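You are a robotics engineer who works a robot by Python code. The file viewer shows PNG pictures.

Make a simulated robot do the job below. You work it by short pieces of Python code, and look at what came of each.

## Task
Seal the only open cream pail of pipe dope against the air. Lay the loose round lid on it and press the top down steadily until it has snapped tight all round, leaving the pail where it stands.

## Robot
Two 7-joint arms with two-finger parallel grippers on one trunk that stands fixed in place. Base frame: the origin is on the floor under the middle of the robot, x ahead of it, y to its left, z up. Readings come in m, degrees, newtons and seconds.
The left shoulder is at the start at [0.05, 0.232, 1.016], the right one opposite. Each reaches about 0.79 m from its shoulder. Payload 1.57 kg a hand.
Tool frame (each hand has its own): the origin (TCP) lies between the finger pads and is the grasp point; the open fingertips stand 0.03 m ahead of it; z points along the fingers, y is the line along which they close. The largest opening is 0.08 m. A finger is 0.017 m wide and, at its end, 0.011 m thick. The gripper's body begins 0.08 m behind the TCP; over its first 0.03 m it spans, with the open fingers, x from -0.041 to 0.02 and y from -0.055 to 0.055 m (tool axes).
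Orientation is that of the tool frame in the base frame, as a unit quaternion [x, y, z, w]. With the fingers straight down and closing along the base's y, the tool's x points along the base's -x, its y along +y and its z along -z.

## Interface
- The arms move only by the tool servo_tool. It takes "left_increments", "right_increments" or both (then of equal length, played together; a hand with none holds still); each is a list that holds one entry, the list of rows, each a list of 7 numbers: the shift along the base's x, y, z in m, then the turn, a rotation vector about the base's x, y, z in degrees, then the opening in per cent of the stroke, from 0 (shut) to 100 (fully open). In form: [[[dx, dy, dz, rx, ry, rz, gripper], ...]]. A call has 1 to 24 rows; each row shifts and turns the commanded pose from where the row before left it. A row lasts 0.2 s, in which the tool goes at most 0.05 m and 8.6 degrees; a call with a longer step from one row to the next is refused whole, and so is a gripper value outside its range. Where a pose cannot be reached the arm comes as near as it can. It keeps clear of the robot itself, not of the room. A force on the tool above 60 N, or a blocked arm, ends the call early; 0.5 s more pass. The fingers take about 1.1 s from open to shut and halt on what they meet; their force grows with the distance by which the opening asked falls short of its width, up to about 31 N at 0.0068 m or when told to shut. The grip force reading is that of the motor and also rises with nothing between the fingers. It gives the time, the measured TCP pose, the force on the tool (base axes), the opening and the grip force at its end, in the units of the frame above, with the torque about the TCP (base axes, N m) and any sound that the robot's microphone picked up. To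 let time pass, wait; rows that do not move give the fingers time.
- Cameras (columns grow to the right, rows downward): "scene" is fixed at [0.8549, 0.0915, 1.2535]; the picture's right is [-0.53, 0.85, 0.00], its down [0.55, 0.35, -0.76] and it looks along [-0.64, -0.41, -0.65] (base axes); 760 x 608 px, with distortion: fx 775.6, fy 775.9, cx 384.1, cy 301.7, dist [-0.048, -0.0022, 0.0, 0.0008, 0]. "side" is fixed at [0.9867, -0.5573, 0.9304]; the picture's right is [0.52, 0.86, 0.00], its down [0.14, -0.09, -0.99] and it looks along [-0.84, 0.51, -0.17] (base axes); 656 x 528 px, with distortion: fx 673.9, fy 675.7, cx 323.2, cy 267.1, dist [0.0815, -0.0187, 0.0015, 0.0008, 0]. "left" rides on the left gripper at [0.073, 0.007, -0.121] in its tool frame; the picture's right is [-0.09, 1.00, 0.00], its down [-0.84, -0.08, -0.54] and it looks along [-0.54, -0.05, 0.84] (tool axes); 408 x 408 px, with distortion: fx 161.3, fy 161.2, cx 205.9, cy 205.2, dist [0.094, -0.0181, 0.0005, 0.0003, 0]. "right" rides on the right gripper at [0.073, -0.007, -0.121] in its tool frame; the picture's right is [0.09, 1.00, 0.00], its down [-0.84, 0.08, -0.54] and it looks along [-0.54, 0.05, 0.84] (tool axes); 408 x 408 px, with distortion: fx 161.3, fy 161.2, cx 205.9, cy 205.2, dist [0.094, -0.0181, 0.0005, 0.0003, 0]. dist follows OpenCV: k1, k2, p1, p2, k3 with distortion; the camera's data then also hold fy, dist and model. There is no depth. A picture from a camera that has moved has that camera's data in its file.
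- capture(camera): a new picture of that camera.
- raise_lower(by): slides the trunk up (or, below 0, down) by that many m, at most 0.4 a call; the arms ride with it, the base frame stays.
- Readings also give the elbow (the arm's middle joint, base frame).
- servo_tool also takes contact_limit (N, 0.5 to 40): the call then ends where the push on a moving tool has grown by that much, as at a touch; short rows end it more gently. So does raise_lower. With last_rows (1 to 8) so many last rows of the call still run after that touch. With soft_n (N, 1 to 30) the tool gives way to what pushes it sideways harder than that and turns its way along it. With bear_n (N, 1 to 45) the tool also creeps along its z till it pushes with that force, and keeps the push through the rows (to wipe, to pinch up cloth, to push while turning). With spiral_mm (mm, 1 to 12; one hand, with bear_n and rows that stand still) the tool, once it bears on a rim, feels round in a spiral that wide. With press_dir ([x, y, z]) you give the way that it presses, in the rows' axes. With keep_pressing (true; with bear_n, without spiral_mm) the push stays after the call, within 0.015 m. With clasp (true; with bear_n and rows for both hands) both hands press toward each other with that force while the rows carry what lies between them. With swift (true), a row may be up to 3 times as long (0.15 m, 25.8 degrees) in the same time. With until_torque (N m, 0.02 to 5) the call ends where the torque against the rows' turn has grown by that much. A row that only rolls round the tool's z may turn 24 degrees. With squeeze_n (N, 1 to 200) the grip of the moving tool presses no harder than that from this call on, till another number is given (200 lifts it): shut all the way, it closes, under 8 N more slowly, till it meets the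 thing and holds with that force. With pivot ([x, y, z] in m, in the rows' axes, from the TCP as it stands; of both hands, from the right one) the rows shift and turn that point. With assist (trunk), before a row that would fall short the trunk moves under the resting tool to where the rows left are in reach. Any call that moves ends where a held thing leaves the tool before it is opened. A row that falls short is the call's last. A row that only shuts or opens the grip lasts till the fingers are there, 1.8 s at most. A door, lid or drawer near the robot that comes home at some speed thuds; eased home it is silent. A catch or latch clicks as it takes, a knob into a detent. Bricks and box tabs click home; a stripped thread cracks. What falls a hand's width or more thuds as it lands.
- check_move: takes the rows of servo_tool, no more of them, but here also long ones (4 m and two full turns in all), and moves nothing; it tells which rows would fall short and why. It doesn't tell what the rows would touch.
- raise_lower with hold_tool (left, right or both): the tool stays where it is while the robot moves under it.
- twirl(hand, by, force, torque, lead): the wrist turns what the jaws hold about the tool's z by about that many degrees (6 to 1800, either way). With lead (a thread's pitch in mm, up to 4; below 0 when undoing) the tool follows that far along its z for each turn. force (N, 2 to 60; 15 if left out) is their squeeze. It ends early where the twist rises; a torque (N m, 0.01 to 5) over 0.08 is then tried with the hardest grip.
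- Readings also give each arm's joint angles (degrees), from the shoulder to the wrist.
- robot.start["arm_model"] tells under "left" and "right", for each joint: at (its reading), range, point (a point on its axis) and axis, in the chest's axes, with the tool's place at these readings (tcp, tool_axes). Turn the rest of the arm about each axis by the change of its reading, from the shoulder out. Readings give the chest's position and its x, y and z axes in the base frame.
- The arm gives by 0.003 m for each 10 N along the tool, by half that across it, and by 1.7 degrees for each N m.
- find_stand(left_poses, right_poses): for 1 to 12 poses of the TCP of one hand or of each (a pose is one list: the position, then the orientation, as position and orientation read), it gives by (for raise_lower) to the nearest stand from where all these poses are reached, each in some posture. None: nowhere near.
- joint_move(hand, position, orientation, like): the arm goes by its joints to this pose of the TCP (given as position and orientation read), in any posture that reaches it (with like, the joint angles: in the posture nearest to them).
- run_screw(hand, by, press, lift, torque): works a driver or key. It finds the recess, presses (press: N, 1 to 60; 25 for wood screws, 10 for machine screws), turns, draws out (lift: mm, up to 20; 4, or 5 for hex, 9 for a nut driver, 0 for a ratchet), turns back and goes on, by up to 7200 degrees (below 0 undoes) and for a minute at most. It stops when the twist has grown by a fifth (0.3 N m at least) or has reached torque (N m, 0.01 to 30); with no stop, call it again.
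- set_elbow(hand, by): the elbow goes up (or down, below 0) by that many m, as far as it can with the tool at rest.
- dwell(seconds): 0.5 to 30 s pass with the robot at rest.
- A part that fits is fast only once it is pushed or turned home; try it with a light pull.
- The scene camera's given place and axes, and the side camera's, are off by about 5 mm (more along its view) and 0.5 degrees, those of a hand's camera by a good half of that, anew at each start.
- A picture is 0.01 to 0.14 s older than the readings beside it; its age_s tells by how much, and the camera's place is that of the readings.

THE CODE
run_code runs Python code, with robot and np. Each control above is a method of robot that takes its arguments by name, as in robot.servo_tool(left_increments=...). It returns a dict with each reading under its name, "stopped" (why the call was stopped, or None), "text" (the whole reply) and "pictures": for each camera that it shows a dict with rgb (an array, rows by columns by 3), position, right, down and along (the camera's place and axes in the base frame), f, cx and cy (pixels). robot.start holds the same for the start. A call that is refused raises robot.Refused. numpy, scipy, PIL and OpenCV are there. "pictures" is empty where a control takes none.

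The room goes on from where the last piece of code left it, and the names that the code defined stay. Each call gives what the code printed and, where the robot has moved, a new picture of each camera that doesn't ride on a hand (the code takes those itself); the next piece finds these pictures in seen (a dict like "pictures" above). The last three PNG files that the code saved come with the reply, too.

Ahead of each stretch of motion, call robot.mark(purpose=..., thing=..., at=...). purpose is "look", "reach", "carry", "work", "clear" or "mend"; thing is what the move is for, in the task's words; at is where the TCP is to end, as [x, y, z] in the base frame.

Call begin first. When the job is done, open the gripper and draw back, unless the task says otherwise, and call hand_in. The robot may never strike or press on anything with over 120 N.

Request:
begin()

```text
The code runs in /workdir/runs/start0.
t: 0.0
left_position: [0.4344, -0.0389, 0.9704]
left_orientation: [0.0, 1.0, 0.0, 0.0]
left_wrist_force: [-0.3, 0.1, 0.0]
left_wrist_torque: [-0.02, 0.01, 0.01]
left_opening: 0.0799
left_grasp_force: 0.1
left_joint angles: [104.0, 0.1, -76.4, 69.8, -81.0, 107.4, -107.2]
left_elbow: [0.3348, 0.2129, 1.0935]
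right_position: [0.277, -0.3677, 0.9141]
right_orientation: [0.0, 1.0, 0.0, 0.0]
right_wrist_force: [-0.3, 0.2, 0.5]
right_wrist_torque: [0.01, -0.02, -0.03]
right_opening: 0.0801
right_grasp_force: 0.1
right_joint angles: [-1.3, 87.6, 28.0, 129.2, 105.7, -112.1, 41.6]
right_elbow: [0.0686, -0.5281, 1.0108]
trunk travel left (down, up): [-0.185, 0.258]
chest position: [0.0006, -0.0006, 1.0168]
chest axes: [[1.0, 0.0, 0.0], [0.0, 1.0, 0.0], [0.0, 0.0, 1.0]]
at 0 s; pictures: scene, side
```

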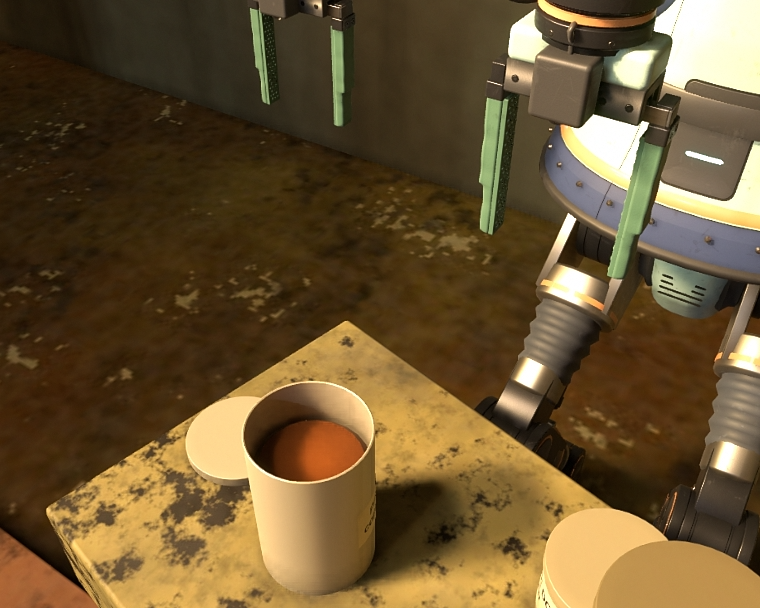

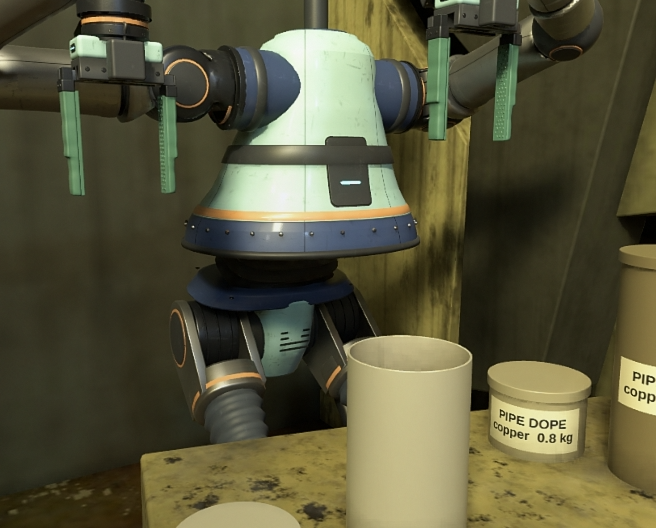

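```python
from PIL import Image
import cv2, json
print(robot.start.keys())
print(robot.start['arm_model'])
P={}
for c in ['scene','side','left','right']:
    r=robot.capture(camera=c)
    p=r['pictures'][c]; P[c]=p
    print(c,{k:v for k,v in p.items() if k!='rgb'})
    Image.fromarray(p['rgb']).save(f'{c}0.png')
for c in ['left','right']:
    Image.fromarray(P[c]['rgb']).resize((1020,1020),Image.BICUBIC).save(f'{c}0b.png')
```

```text
dict_keys(['stopped', 'text', 't', 'left_position', 'left_orientation', 'left_wrist_force', 'left_wrist_torque', 'left_opening', 'left_grasp_force', 'left_joint angles', 'left_elbow', 'right_position', 'right_orientation', 'right_wrist_force', 'right_wrist_torque', 'right_opening', 'right_grasp_force', 'right_joint angles', 'right_elbow', 'trunk travel left (down, up)', 'chest position', 'chest axes', 'pictures', 'arm_model'])
{'left': {'at': [104.04, 0.1, -76.36, 69.82, -81.04, 107.39, -107.21], 'range': [[-66.0, 170.0], [-23.0, 147.0], [-147.0, 147.0], [2.0, 144.0], [-164.0, 164.0], [-115.0, 115.0], [-172.0, 172.0]], 'point': [[0.05, 0.1677, 0.0], [0.05, 0.2321, 0.0], [0.1357, 0.2322, 0.0214], [0.3346, 0.2132, 0.076], [0.3789, 0.1368, 0.1063], [0.4337, -0.0399, 0.1642], [0.4337, -0.0399, 0.1092]], 'axis': [[0.0, -1.0, 0.0], [-0.2427, 0.0, 0.9701], [-0.9701, -0.0017, -0.2427], [0.2362, -0.2358, -0.9427], [-0.2824, 0.9116, -0.2988], [0.9552, 0.2959, 0.0], [0.0, 0.0, 1.0]], 'slides': [False, False, False, False, False, False, False], 'tcp': [0.4337, -0.0399, -0.0458], 'tool_axes': [[-1.0, -0.0001, 0.0], [-0.0001, 1.0, 0.0], [0.0, 0.0, -1.0]]}, 'right': {'at': [-1.26, 87.56, 27.98, 129.17, 105.67, -112.06, 41.64], 'range': [[-66.0, 170.0], [-23.0, 147.0], [-147.0, 147.0], [2.0, 144.0], [-164.0, 164.0], [-115.0, 115.0], [-172.0, 172.0]], 'point':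 [[0.05, -0.1677, 0.0], [0.05, -0.2321, 0.0], [0.0499, -0.3204, -0.0038], [0.0676, -0.5267, -0.0036], [0.1421, -0.4863, 0.0357], [0.2764, -0.367, 0.1084], [0.2764, -0.3671, 0.0534]], 'axis': [[0.0, -1.0, 0.0], [-0.9998, 0.0, 0.022], [-0.0009, -0.9991, -0.0426], [-0.4497, -0.0377, 0.8924], [0.693, 0.6156, 0.3752], [0.6639, -0.7478, 0.0004], [0.0, -0.0006, -1.0]], 'slides': [False, False, False, False, False, False, False], 'tcp': [0.2764, -0.3672, -0.1016], 'tool_axes': [[-1.0, 0.0006, 0.0], [0.0006, 1.0, -0.0006], [0.0, -0.0006, -1.0]]}}
scene {'position': array([0.8549, 0.0915, 1.2535]), 'right': array([-0.5337,  0.8457,  0.    ]), 'down': array([ 0.5487,  0.3463, -0.7609]), 'along': array([-0.6435, -0.4061, -0.6489]), 'f': 775.6, 'cx': 384.1, 'cy': 301.7, 'fy': 775.9, 'dist': array([-0.048 , -0.0022,  0.    ,  0.0008,  0.    ]), 'model': 'radial', 'age_s': 0.1}
side {'position': array([ 0.9867, -0.5573,  0.9304]), 'right': array([0.5156, 0.8568, 0.    ]), 'down': array([ 0.1449, -0.0872, -0.9856]), 'along': array([-0.8445,  0.5082, -0.1691]), 'f': 673.9, 'cx': 323.2, 'cy': 267.1, 'fy': 675.7, 'dist': array([ 0.0815, -0.0187,  0.0015,  0.0008,  0.    ]), 'model': 'radial', 'age_s': 0.109}
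left {'position': array([ 0.3609, -0.0332,  1.0908]), 'right': array([9.330e-02, 9.957e-01, 2.000e-04]), 'down': array([ 0.8376, -0.0787,  0.5406]), 'along': array([ 0.5382, -0.0503, -0.8413]), 'f': 161.3, 'cx': 205.9, 'cy': 205.2, 'fy': 161.2, 'dist': array([ 0.094 , -0.0181,  0.0005,  0.0003,  0.    ]), 'model': 'radial', 'age_s': 0.118}
right {'position': array([ 0.2048, -0.3745,  1.0365]), 'right': array([-9.330e-02,  9.956e-01,  3.000e-04]), 'down': array([0.836 , 0.0781, 0.5432]), 'along': array([ 0.5408,  0.0509, -0.8396]), 'f': 161.3, 'cx': 205.9, 'cy': 205.2, 'fy': 161.2, 'dist': array([ 0.094 , -0.0181,  0.0005,  0.0003,  0.    ]), 'model': 'radial', 'age_s': 0.119}
at 0 s; pictures: right0.png, left0b.png, right0b.png
```

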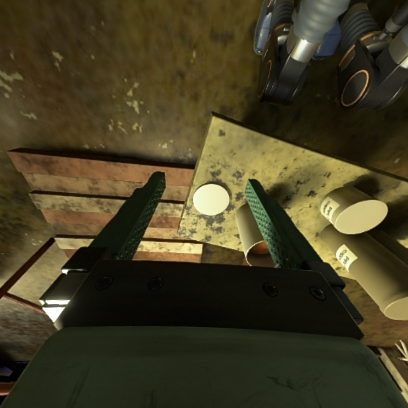

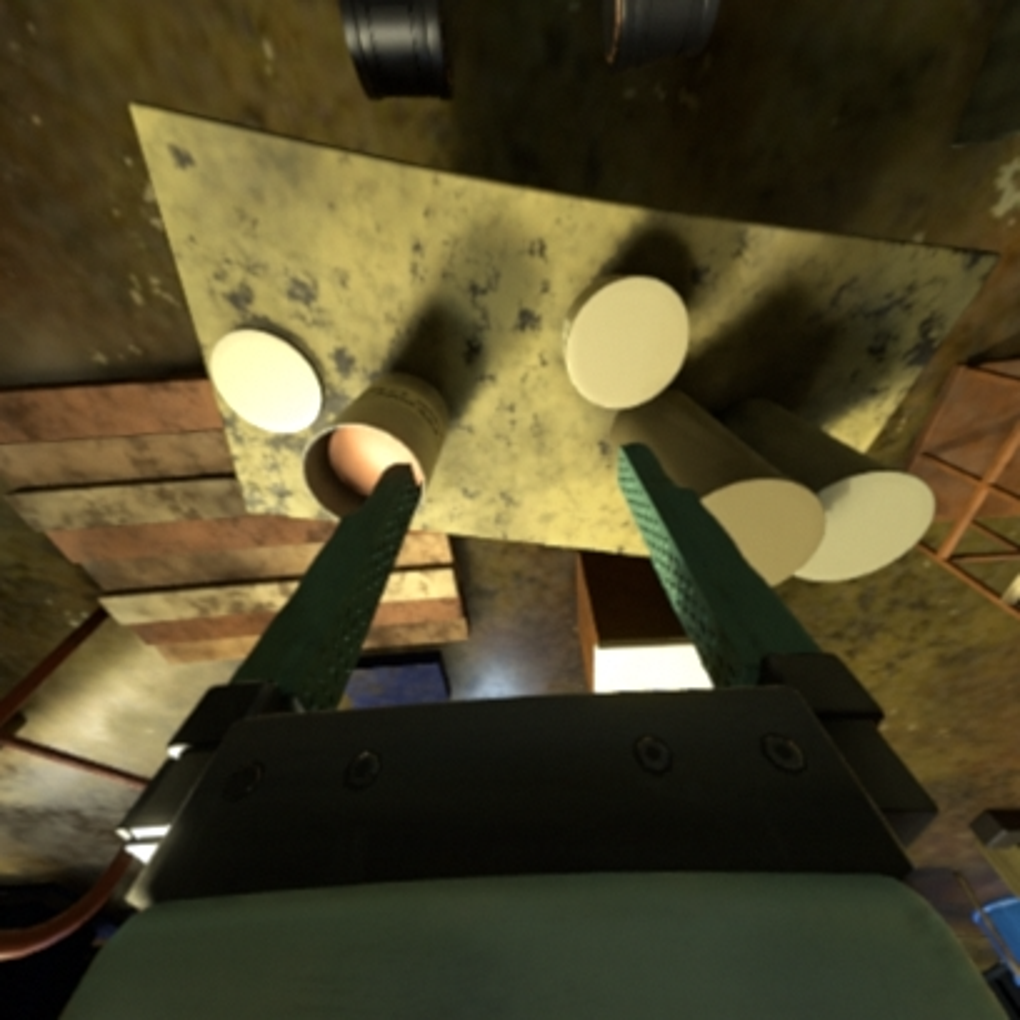

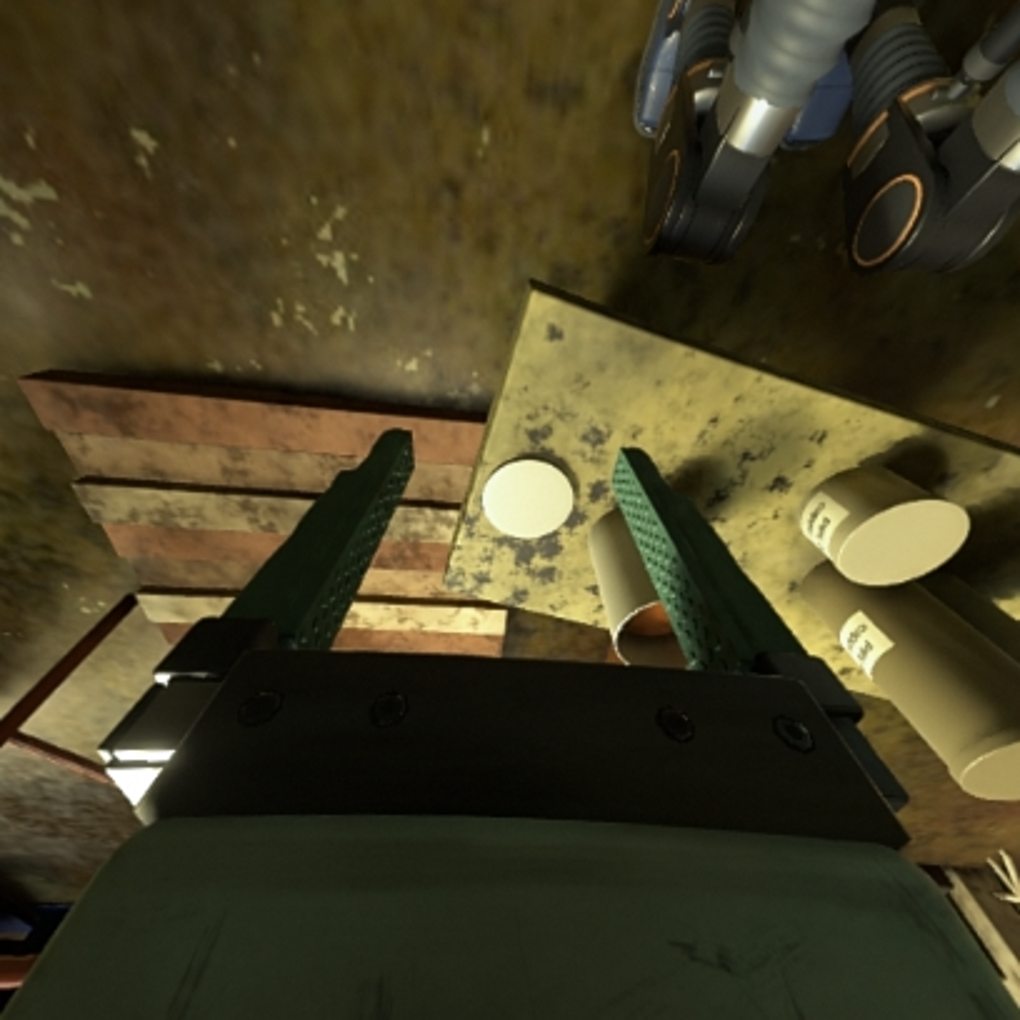

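```python
def crop(p,box,s,name):
    im=Image.fromarray(p['rgb']).crop(box); im=im.resize((im.width*s,im.height*s),Image.BICUBIC); im.save(name)
crop(P['scene'],(170,360,400,608),5,'a.png')
crop(P['side'],(160,320,490,528),4,'b.png')
crop(P['left'],(70,115,190,220),9,'c.png')
```

```text
at 0 s; pictures: a.png, b.png, c.png
```

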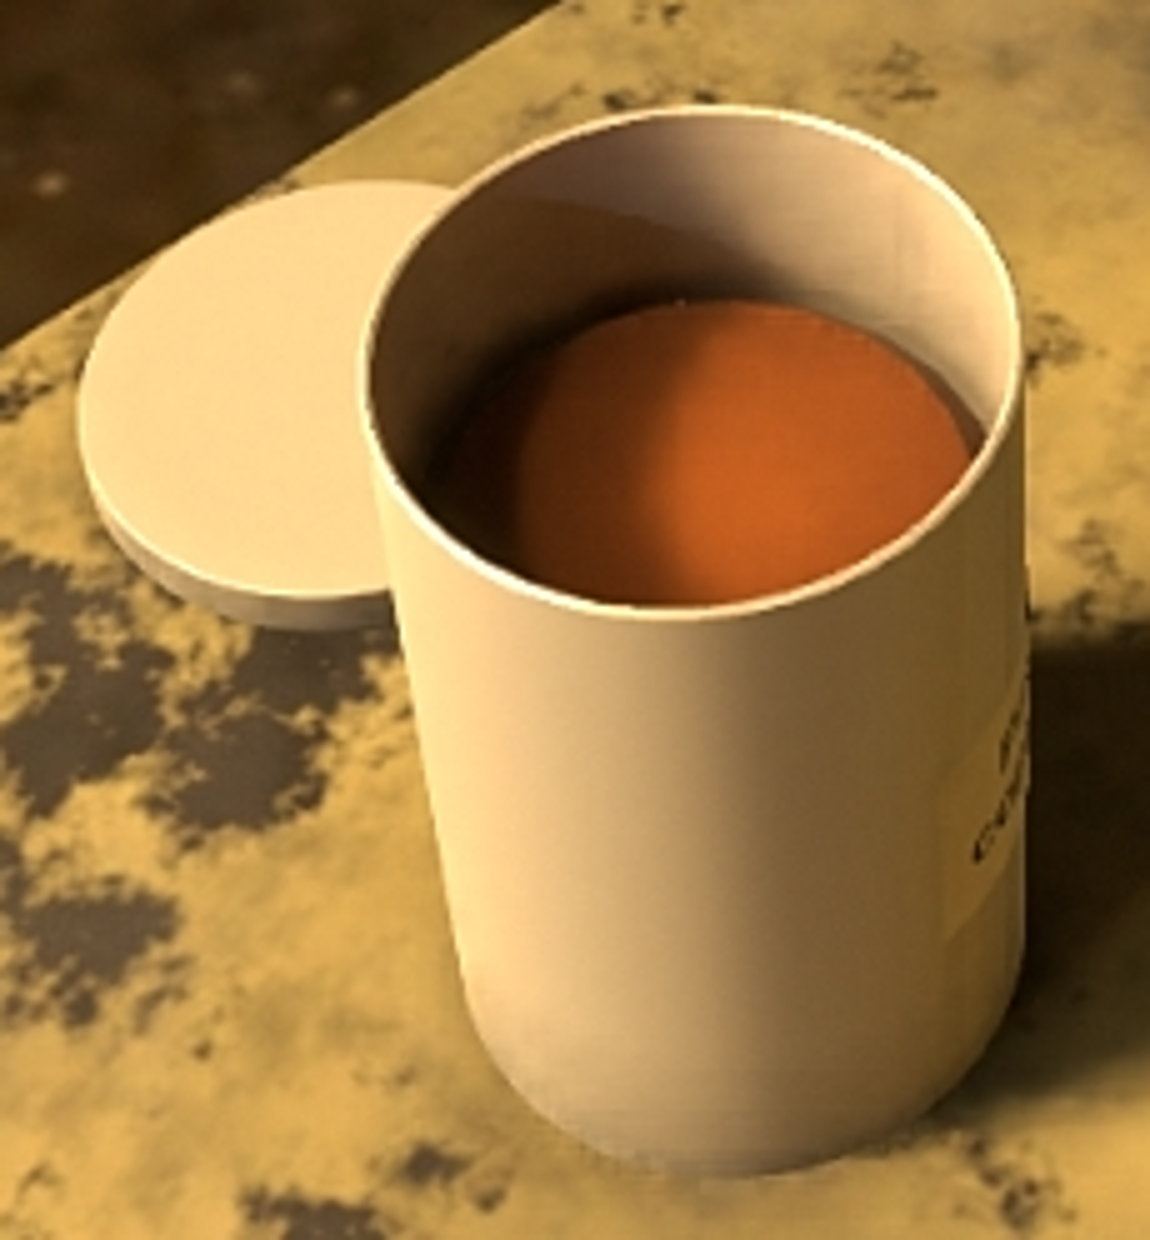

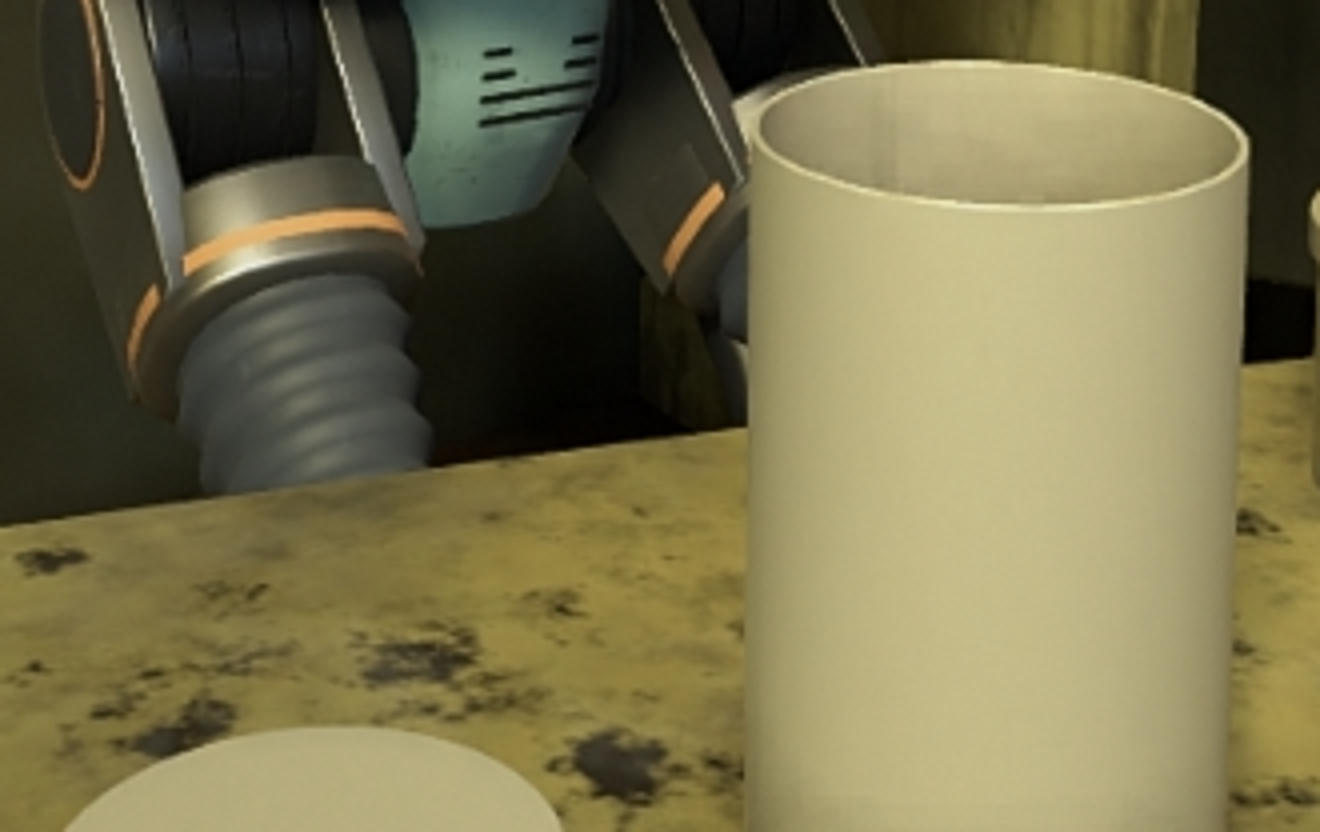

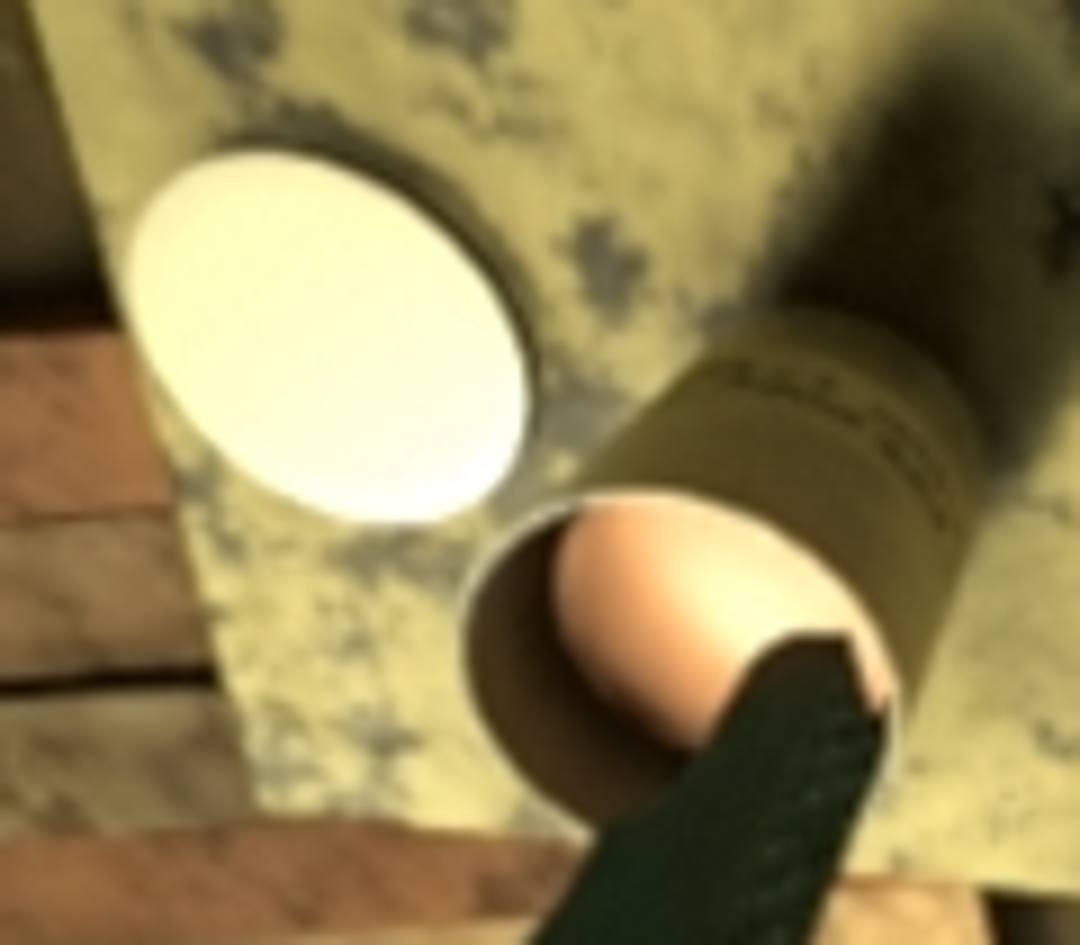

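```python
from scipy.optimize import least_squares
from scipy.spatial.transform import Rotation as Rot
from scipy.ndimage import map_coordinates, gaussian_filter
def KK(p): return np.array([[p['f'],0,p['cx']],[0,p['fy'],p['cy']],[0,0,1]])
def RR(p): return np.array([p['right'],p['down'],p['along']])
def proj(p,X):
    X=np.atleast_2d(X); c=(X-p['position'])@RR(p).T
    u,_=cv2.projectPoints(c.astype(float),np.zeros(3),np.zeros(3),KK(p),np.array(p['dist'],float))
    return u[:,0]
def ray(p,uv):
    uv=np.atleast_2d(np.array(uv,float))
    n=cv2.undistortPointsIter(uv[:,None],KK(p),np.array(p['dist'],float),None,None,(3,100,1e-10))[:,0]
    d=np.c_[n,np.ones(len(n))]@RR(p)
    return d/np.linalg.norm(d,axis=1)[:,None]
def onz(p,uv,z):
    d=ray(p,uv); t=(z-p['position'][2])/d[:,2]
    return p['position']+d*t[:,None]
def tri(obs):
    A=np.zeros((3,3));b=np.zeros(3)
    for p,uv in obs:
        d=ray(p,uv)[0];M=np.eye(3)-np.outer(d,d);A+=M;b+=M@p['position']
    X=np.linalg.solve(A,b)
    return X,[np.round(proj(p,X)[0]-uv,1) for p,uv in obs]
def un(pts,o,s): return (np.array(pts,float)+0.5)/s-0.5+np.array(o)
print('corner near right',tri([(P['scene'],(346.5,320.5)),(P['side'],(142,455)),(P['left'],(52,41)),(P['right'],(212.5,114))]))
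print('corner far right',tri([(P['scene'],(46,509)),(P['left'],(98.5,204.5)),(P['right'],(177.5,234.5))]))
rim={'scene':un([(360,380),(400,260),(460,187),(560,128),(700,103),(850,126),(950,188),(1010,280),(1022,350),(990,450),(920,540),(820,595),(680,620),(550,603),(450,550),(385,475)],(170,360),5),
'side':un([(750,130),(800,88),(870,68),(970,60),(1100,70),(1200,100),(1249,148),(1200,190),(1100,208),(1020,210),(900,200),(800,172)],(160,320),4),
'left':un([(460,640),(490,550),(570,495),(660,488),(760,520),(850,595),(897,720),(580,838),(500,765)],(70,115),9)}
lid={'scene':un([(80,410),(110,325),(180,250),(280,195),(370,180),(440,186),(100,485),(160,550),(250,588),(340,597)],(170,360),5),
'side':un([(70,828),(150,768),(250,735),(350,726),(450,742),(520,780),(558,825)],(160,320),4),
'left':un([(128,280),(160,190),(260,150),(380,185),(480,280),(528,400),(490,490),(400,523),(280,490),(180,400)],(70,115),9),
'right':un([(483,497),(528,459),(574,497),(529,537),(497,470),(561,470),(560,526),(496,525)],(0,0),2.5)}
def fitc(obs,x0,PP=P):
    def f(x):
        out=[]
        for c,uv in obs.items():
            X=onz(PP[c],uv,x[2]); v=X[:,:2]-x[:2]
            n=np.linalg.norm(v,axis=1)
            th=np.linspace(0,2*np.pi,1440)
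            C=proj(PP[c],np.c_[x[0]+x[3]*np.cos(th),x[1]+x[3]*np.sin(th),np.full(1440,x[2])])
            d=np.linalg.norm(uv[:,None]-C[None],axis=2).min(1)
            out+=list(d*np.sign(n-x[3]))
        return np.array(out)
    s=least_squares(f,x0,diff_step=1e-3,x_scale=0.01); return s.x,np.round(s.fun,1)
print(fitc(rim,[0.5,-0.2,0.78,0.05]))
print(fitc(lid,[0.45,-0.3,0.65,0.05]))
def circ(X):
    A=np.c_[2*X[:,:2],np.ones(len(X))];s=np.linalg.lstsq(A,(X[:,:2]**2).sum(1),rcond=None)[0]
    r=np.sqrt(s[2]+s[0]**2+s[1]**2); return np.round([s[0],s[1],r,np.std(np.linalg.norm(X[:,:2]-s[:2],axis=1))],4)
```

```text
corner near right (array([ 0.23833479, -0.35433763,  0.57773375]), [array([ 1. , -2.4]), array([-0.6,  2.8]), array([-0.4, -0.9]), array([0.3, 1.4])])
corner far right (array([ 0.64799676, -0.44760975,  0.57830619]), [array([ 3.7, -0.5]), array([ 1.2, -0.4]), array([-1.5,  1. ])])
(array([ 0.5293842 , -0.18925634,  0.75285728,  0.05566099]), array([-0.4, -1.6, -0.7, -0.4, -1. , -1. , -1.4, -1.2, -0.4, -0.2,  1.8,
        2.1,  1.7,  1.6,  0.9,  0.2,  2.8,  1.2,  1.7,  1.7,  1.3, -0.3,
       -4.5, -2.3, -1.6, -1.4, -0.6, -0. ,  0. ,  0.8,  1.3,  1.1,  0.5,
       -0.3, -1.2,  0.3,  0.2]))
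(array([ 0.4784678 , -0.30831816,  0.63406514,  0.06215299]), array([  8. ,   1.3,  -5.4, -10.1, -13.9, -17.1,  10.7,  11.3,   9.9,
         8. ,  31. ,   6. , -16.4, -25.6, -22.1, -10.1,   3.2,   1.5,
         3.7,   3.6,   1.5,  -1.8,  -5.3,  -9.5,  -7.2,  -4.6,  -2.4,
         8.7,  10.1,  -4.1,  -9.6,  11.6,   4.7, -14.5,   0.6]))
at 0 s; pictures: none, as the robot has not moved
```

```python
for z in [0.58,0.59,0.60,0.61]:
    print(z,{c:circ(onz(P[c],uv,z)) for c,uv in lid.items()})
for z in [0.745,0.75,0.755,0.76]:
    print(z,{c:circ(onz(P[c],uv,z)) for c,uv in rim.items()})
crop(P['right'],(165,160,285,280),9,'c.png')
crop(P['side'],(470,230,656,500),4,'b.png')
```

```text
0.58 {'scene': array([ 0.4669, -0.3435,  0.0595,  0.0005]), 'side': array([ 4.459e-01, -3.262e-01,  5.910e-02,  3.000e-04]), 'left': array([ 0.4743, -0.345 ,  0.06  ,  0.0006]), 'right': array([ 4.762e-01, -3.316e-01,  5.980e-02,  3.000e-04])}
0.59 {'scene': array([ 0.4727, -0.337 ,  0.0587,  0.0005]), 'side': array([ 4.613e-01, -3.328e-01,  5.740e-02,  3.000e-04]), 'left': array([ 0.4721, -0.3389,  0.0588,  0.0006]), 'right': array([ 4.702e-01, -3.326e-01,  5.850e-02,  3.000e-04])}
0.6 {'scene': array([ 4.784e-01, -3.305e-01,  5.780e-02,  4.000e-04]), 'side': array([ 4.767e-01, -3.393e-01,  5.570e-02,  3.000e-04]), 'left': array([ 0.4699, -0.3328,  0.0576,  0.0006]), 'right': array([ 4.643e-01, -3.335e-01,  5.720e-02,  3.000e-04])}
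0.61 {'scene': array([ 4.842e-01, -3.241e-01,  5.690e-02,  4.000e-04]), 'side': array([ 4.922e-01, -3.459e-01,  5.400e-02,  3.000e-04]), 'left': array([ 0.4677, -0.3266,  0.0564,  0.0005]), 'right': array([ 4.583e-01, -3.345e-01,  5.590e-02,  3.000e-04])}
0.745 {'scene': array([ 5.255e-01, -1.928e-01,  5.640e-02,  5.000e-04]), 'side': array([ 0.5042, -0.1726,  0.0585,  0.0011]), 'left': array([ 0.5313, -0.1943,  0.0568,  0.001 ])}
0.75 {'scene': array([ 5.288e-01, -1.900e-01,  5.590e-02,  5.000e-04]), 'side': array([ 0.5172, -0.183 ,  0.0569,  0.0011]), 'left': array([ 0.5288, -0.1919,  0.056 ,  0.001 ])}
0.755 {'scene': array([ 5.320e-01, -1.872e-01,  5.530e-02,  5.000e-04]), 'side': array([ 0.5302, -0.1933,  0.0553,  0.0011]), 'left': array([ 0.5264, -0.1896,  0.0552,  0.001 ])}
0.76 {'scene': array([ 5.352e-01, -1.844e-01,  5.470e-02,  5.000e-04]), 'side': array([ 0.5432, -0.2037,  0.0538,  0.001 ]), 'left': array([ 0.5239, -0.1873,  0.0543,  0.001 ])}
at 0 s; pictures: c.png, b.png
```

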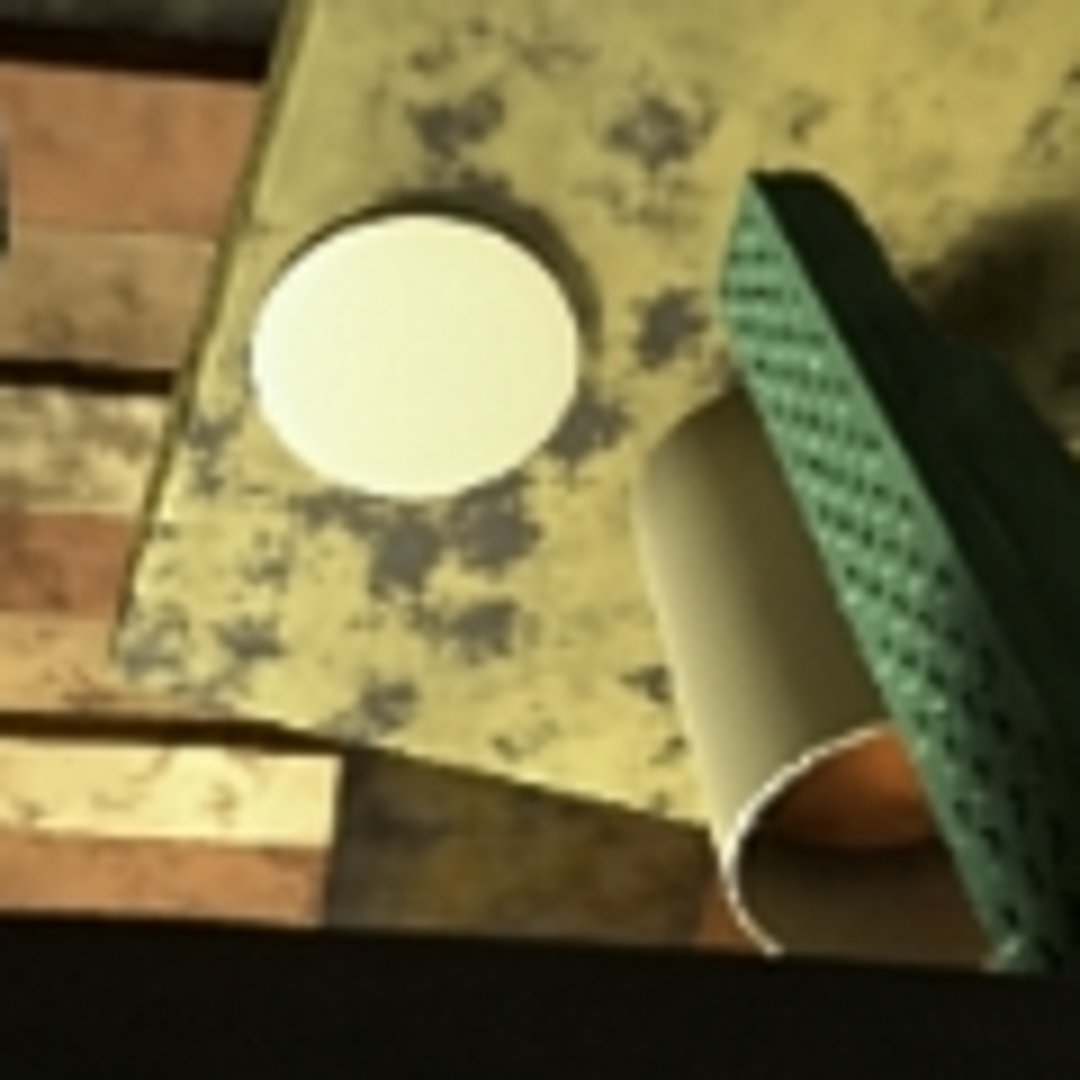

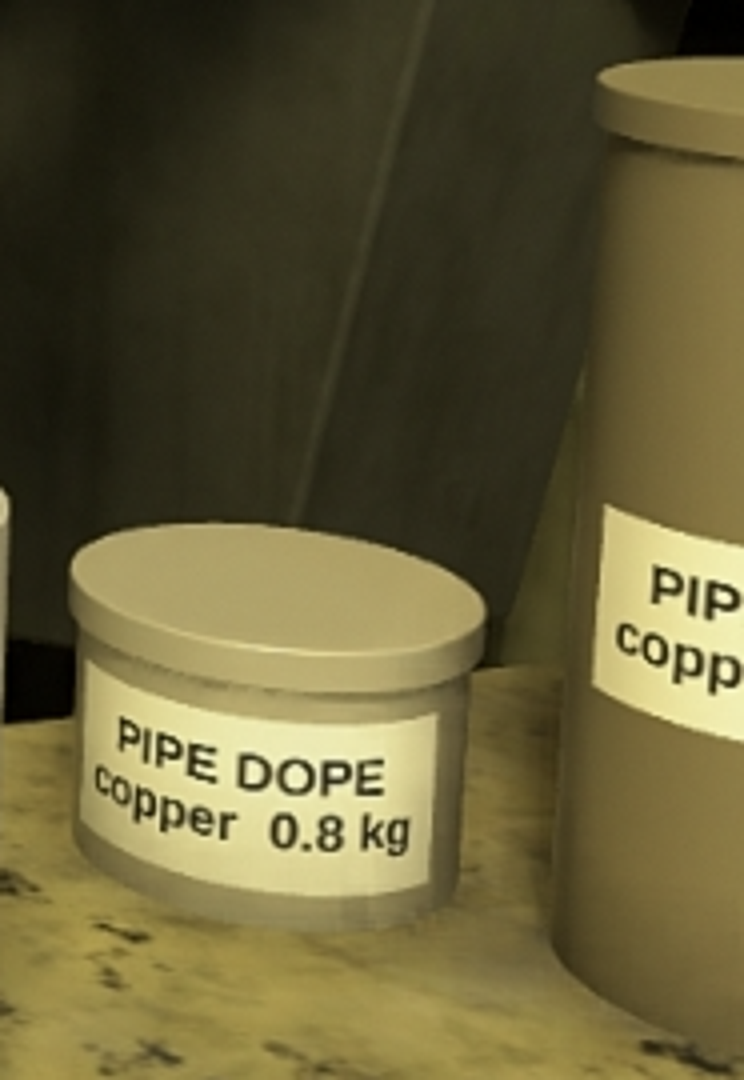

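```python
crop(P['scene'],(460,0,700,290),4,'a.png')
crop(P['side'],(40,0,200,210),5,'b.png')
crop(P['side'],(410,0,540,150),7,'c.png')
```

```text
at 0 s; pictures: a.png, b.png, c.png
```

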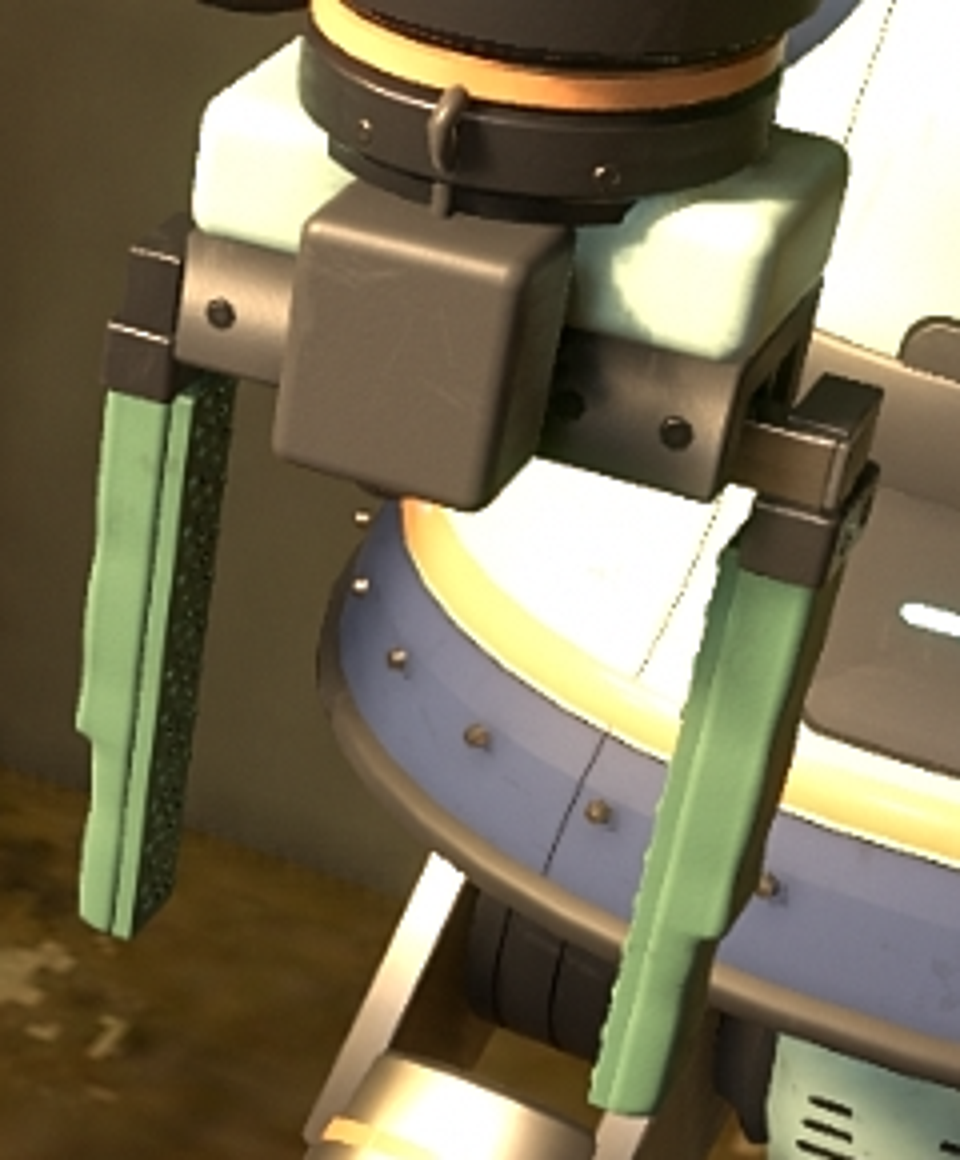

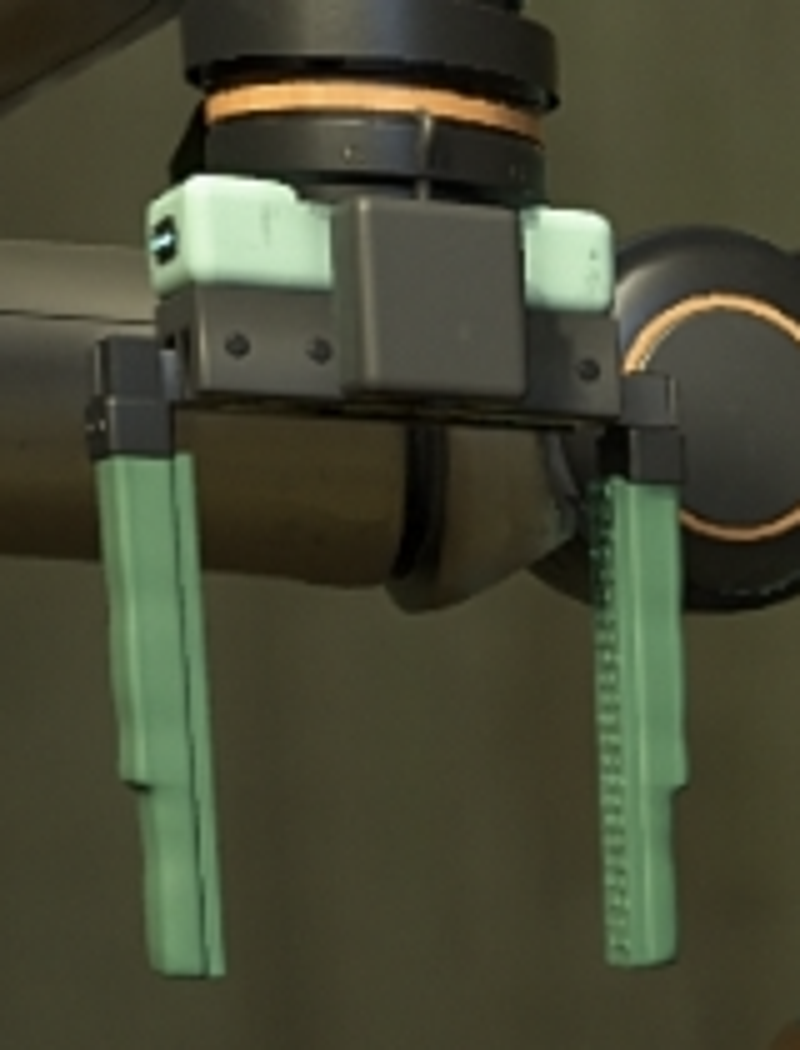

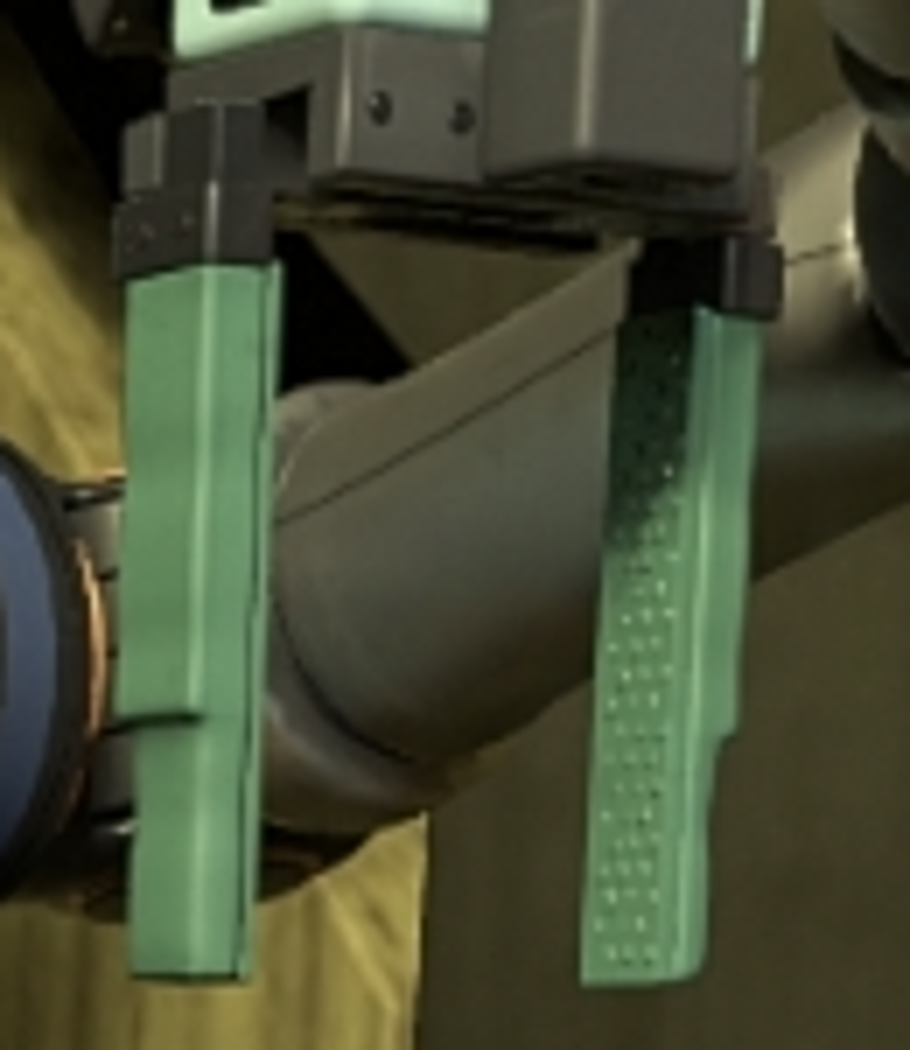

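```python
from PIL import ImageDraw
S0=robot.start
def pose(r,h): return np.array(r[h+'_position']),Rot.from_quat(r[h+'_orientation'])
def fing(r,h,w=0.0085):
    p,R=pose(r,h);o=r[h+'_opening']/2;L=[]
    for s in(-1,1):
        pts=[[-w,s*o,-0.03],[-w,s*o,0.03],[w,s*o,0.03],[w,s*o,-0.03]]
        L.append(p+R.apply(pts))
        pts=[[-w,s*o,0.03],[-w,s*(o+.011),0.03],[w,s*(o+.011),0.03],[w,s*o,0.03]]
        L.append(p+R.apply(pts))
    return L
def ring(c,r,n=90):
    th=np.linspace(0,2*np.pi,n);return np.c_[c[0]+r*np.cos(th),c[1]+r*np.sin(th),np.full(n,c[2])]
def over(p,box,s,name,lines,col='red'):
    im=Image.fromarray(p['rgb']).crop(box); im=im.resize((im.width*s,im.height*s),Image.BICUBIC);d=ImageDraw.Draw(im)
    for L in lines:
        if np.any((L-p['position'])@p['along']<0.01): continue
        u=(proj(p,L)-np.array(box[:2])+0.5)*s-0.5
        d.line([tuple(x) for x in u],fill=col,width=1)
    if name: im.save(name)
    return im
def cat(ims,name):
    W=sum(i.width for i in ims);H=max(i.height for i in ims);o=Image.new('RGB',(W,H));x=0
    for i in ims:o.paste(i,(x,0));x+=i.width
    if name:o.save(name)
    return o
def vcat(ims,name):
    H=sum(i.height for i in ims);W=max(i.width for i in ims);o=Image.new('RGB',(W,H));x=0
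    for i in ims:o.paste(i,(0,x));x+=i.height
    if name:o.save(name)
    return o
F=fing(S0,'left')+fing(S0,'right')
vcat([over(P['scene'],(470,200,650,290),7,None,F),over(P['scene'],(230,70,410,140),7,None,F)],'a.png')
vcat([over(P['side'],(55,160,195,210),9,None,F),over(P['side'],(400,100,540,150),9,None,F)],'b.png')
vcat([over(P['left'],(130,160,290,230),8,None,F[:4]),over(P['right'],(130,160,290,230),8,None,F[4:])],'c.png')
```

```text
at 0 s; pictures: a.png, b.png, c.png
```

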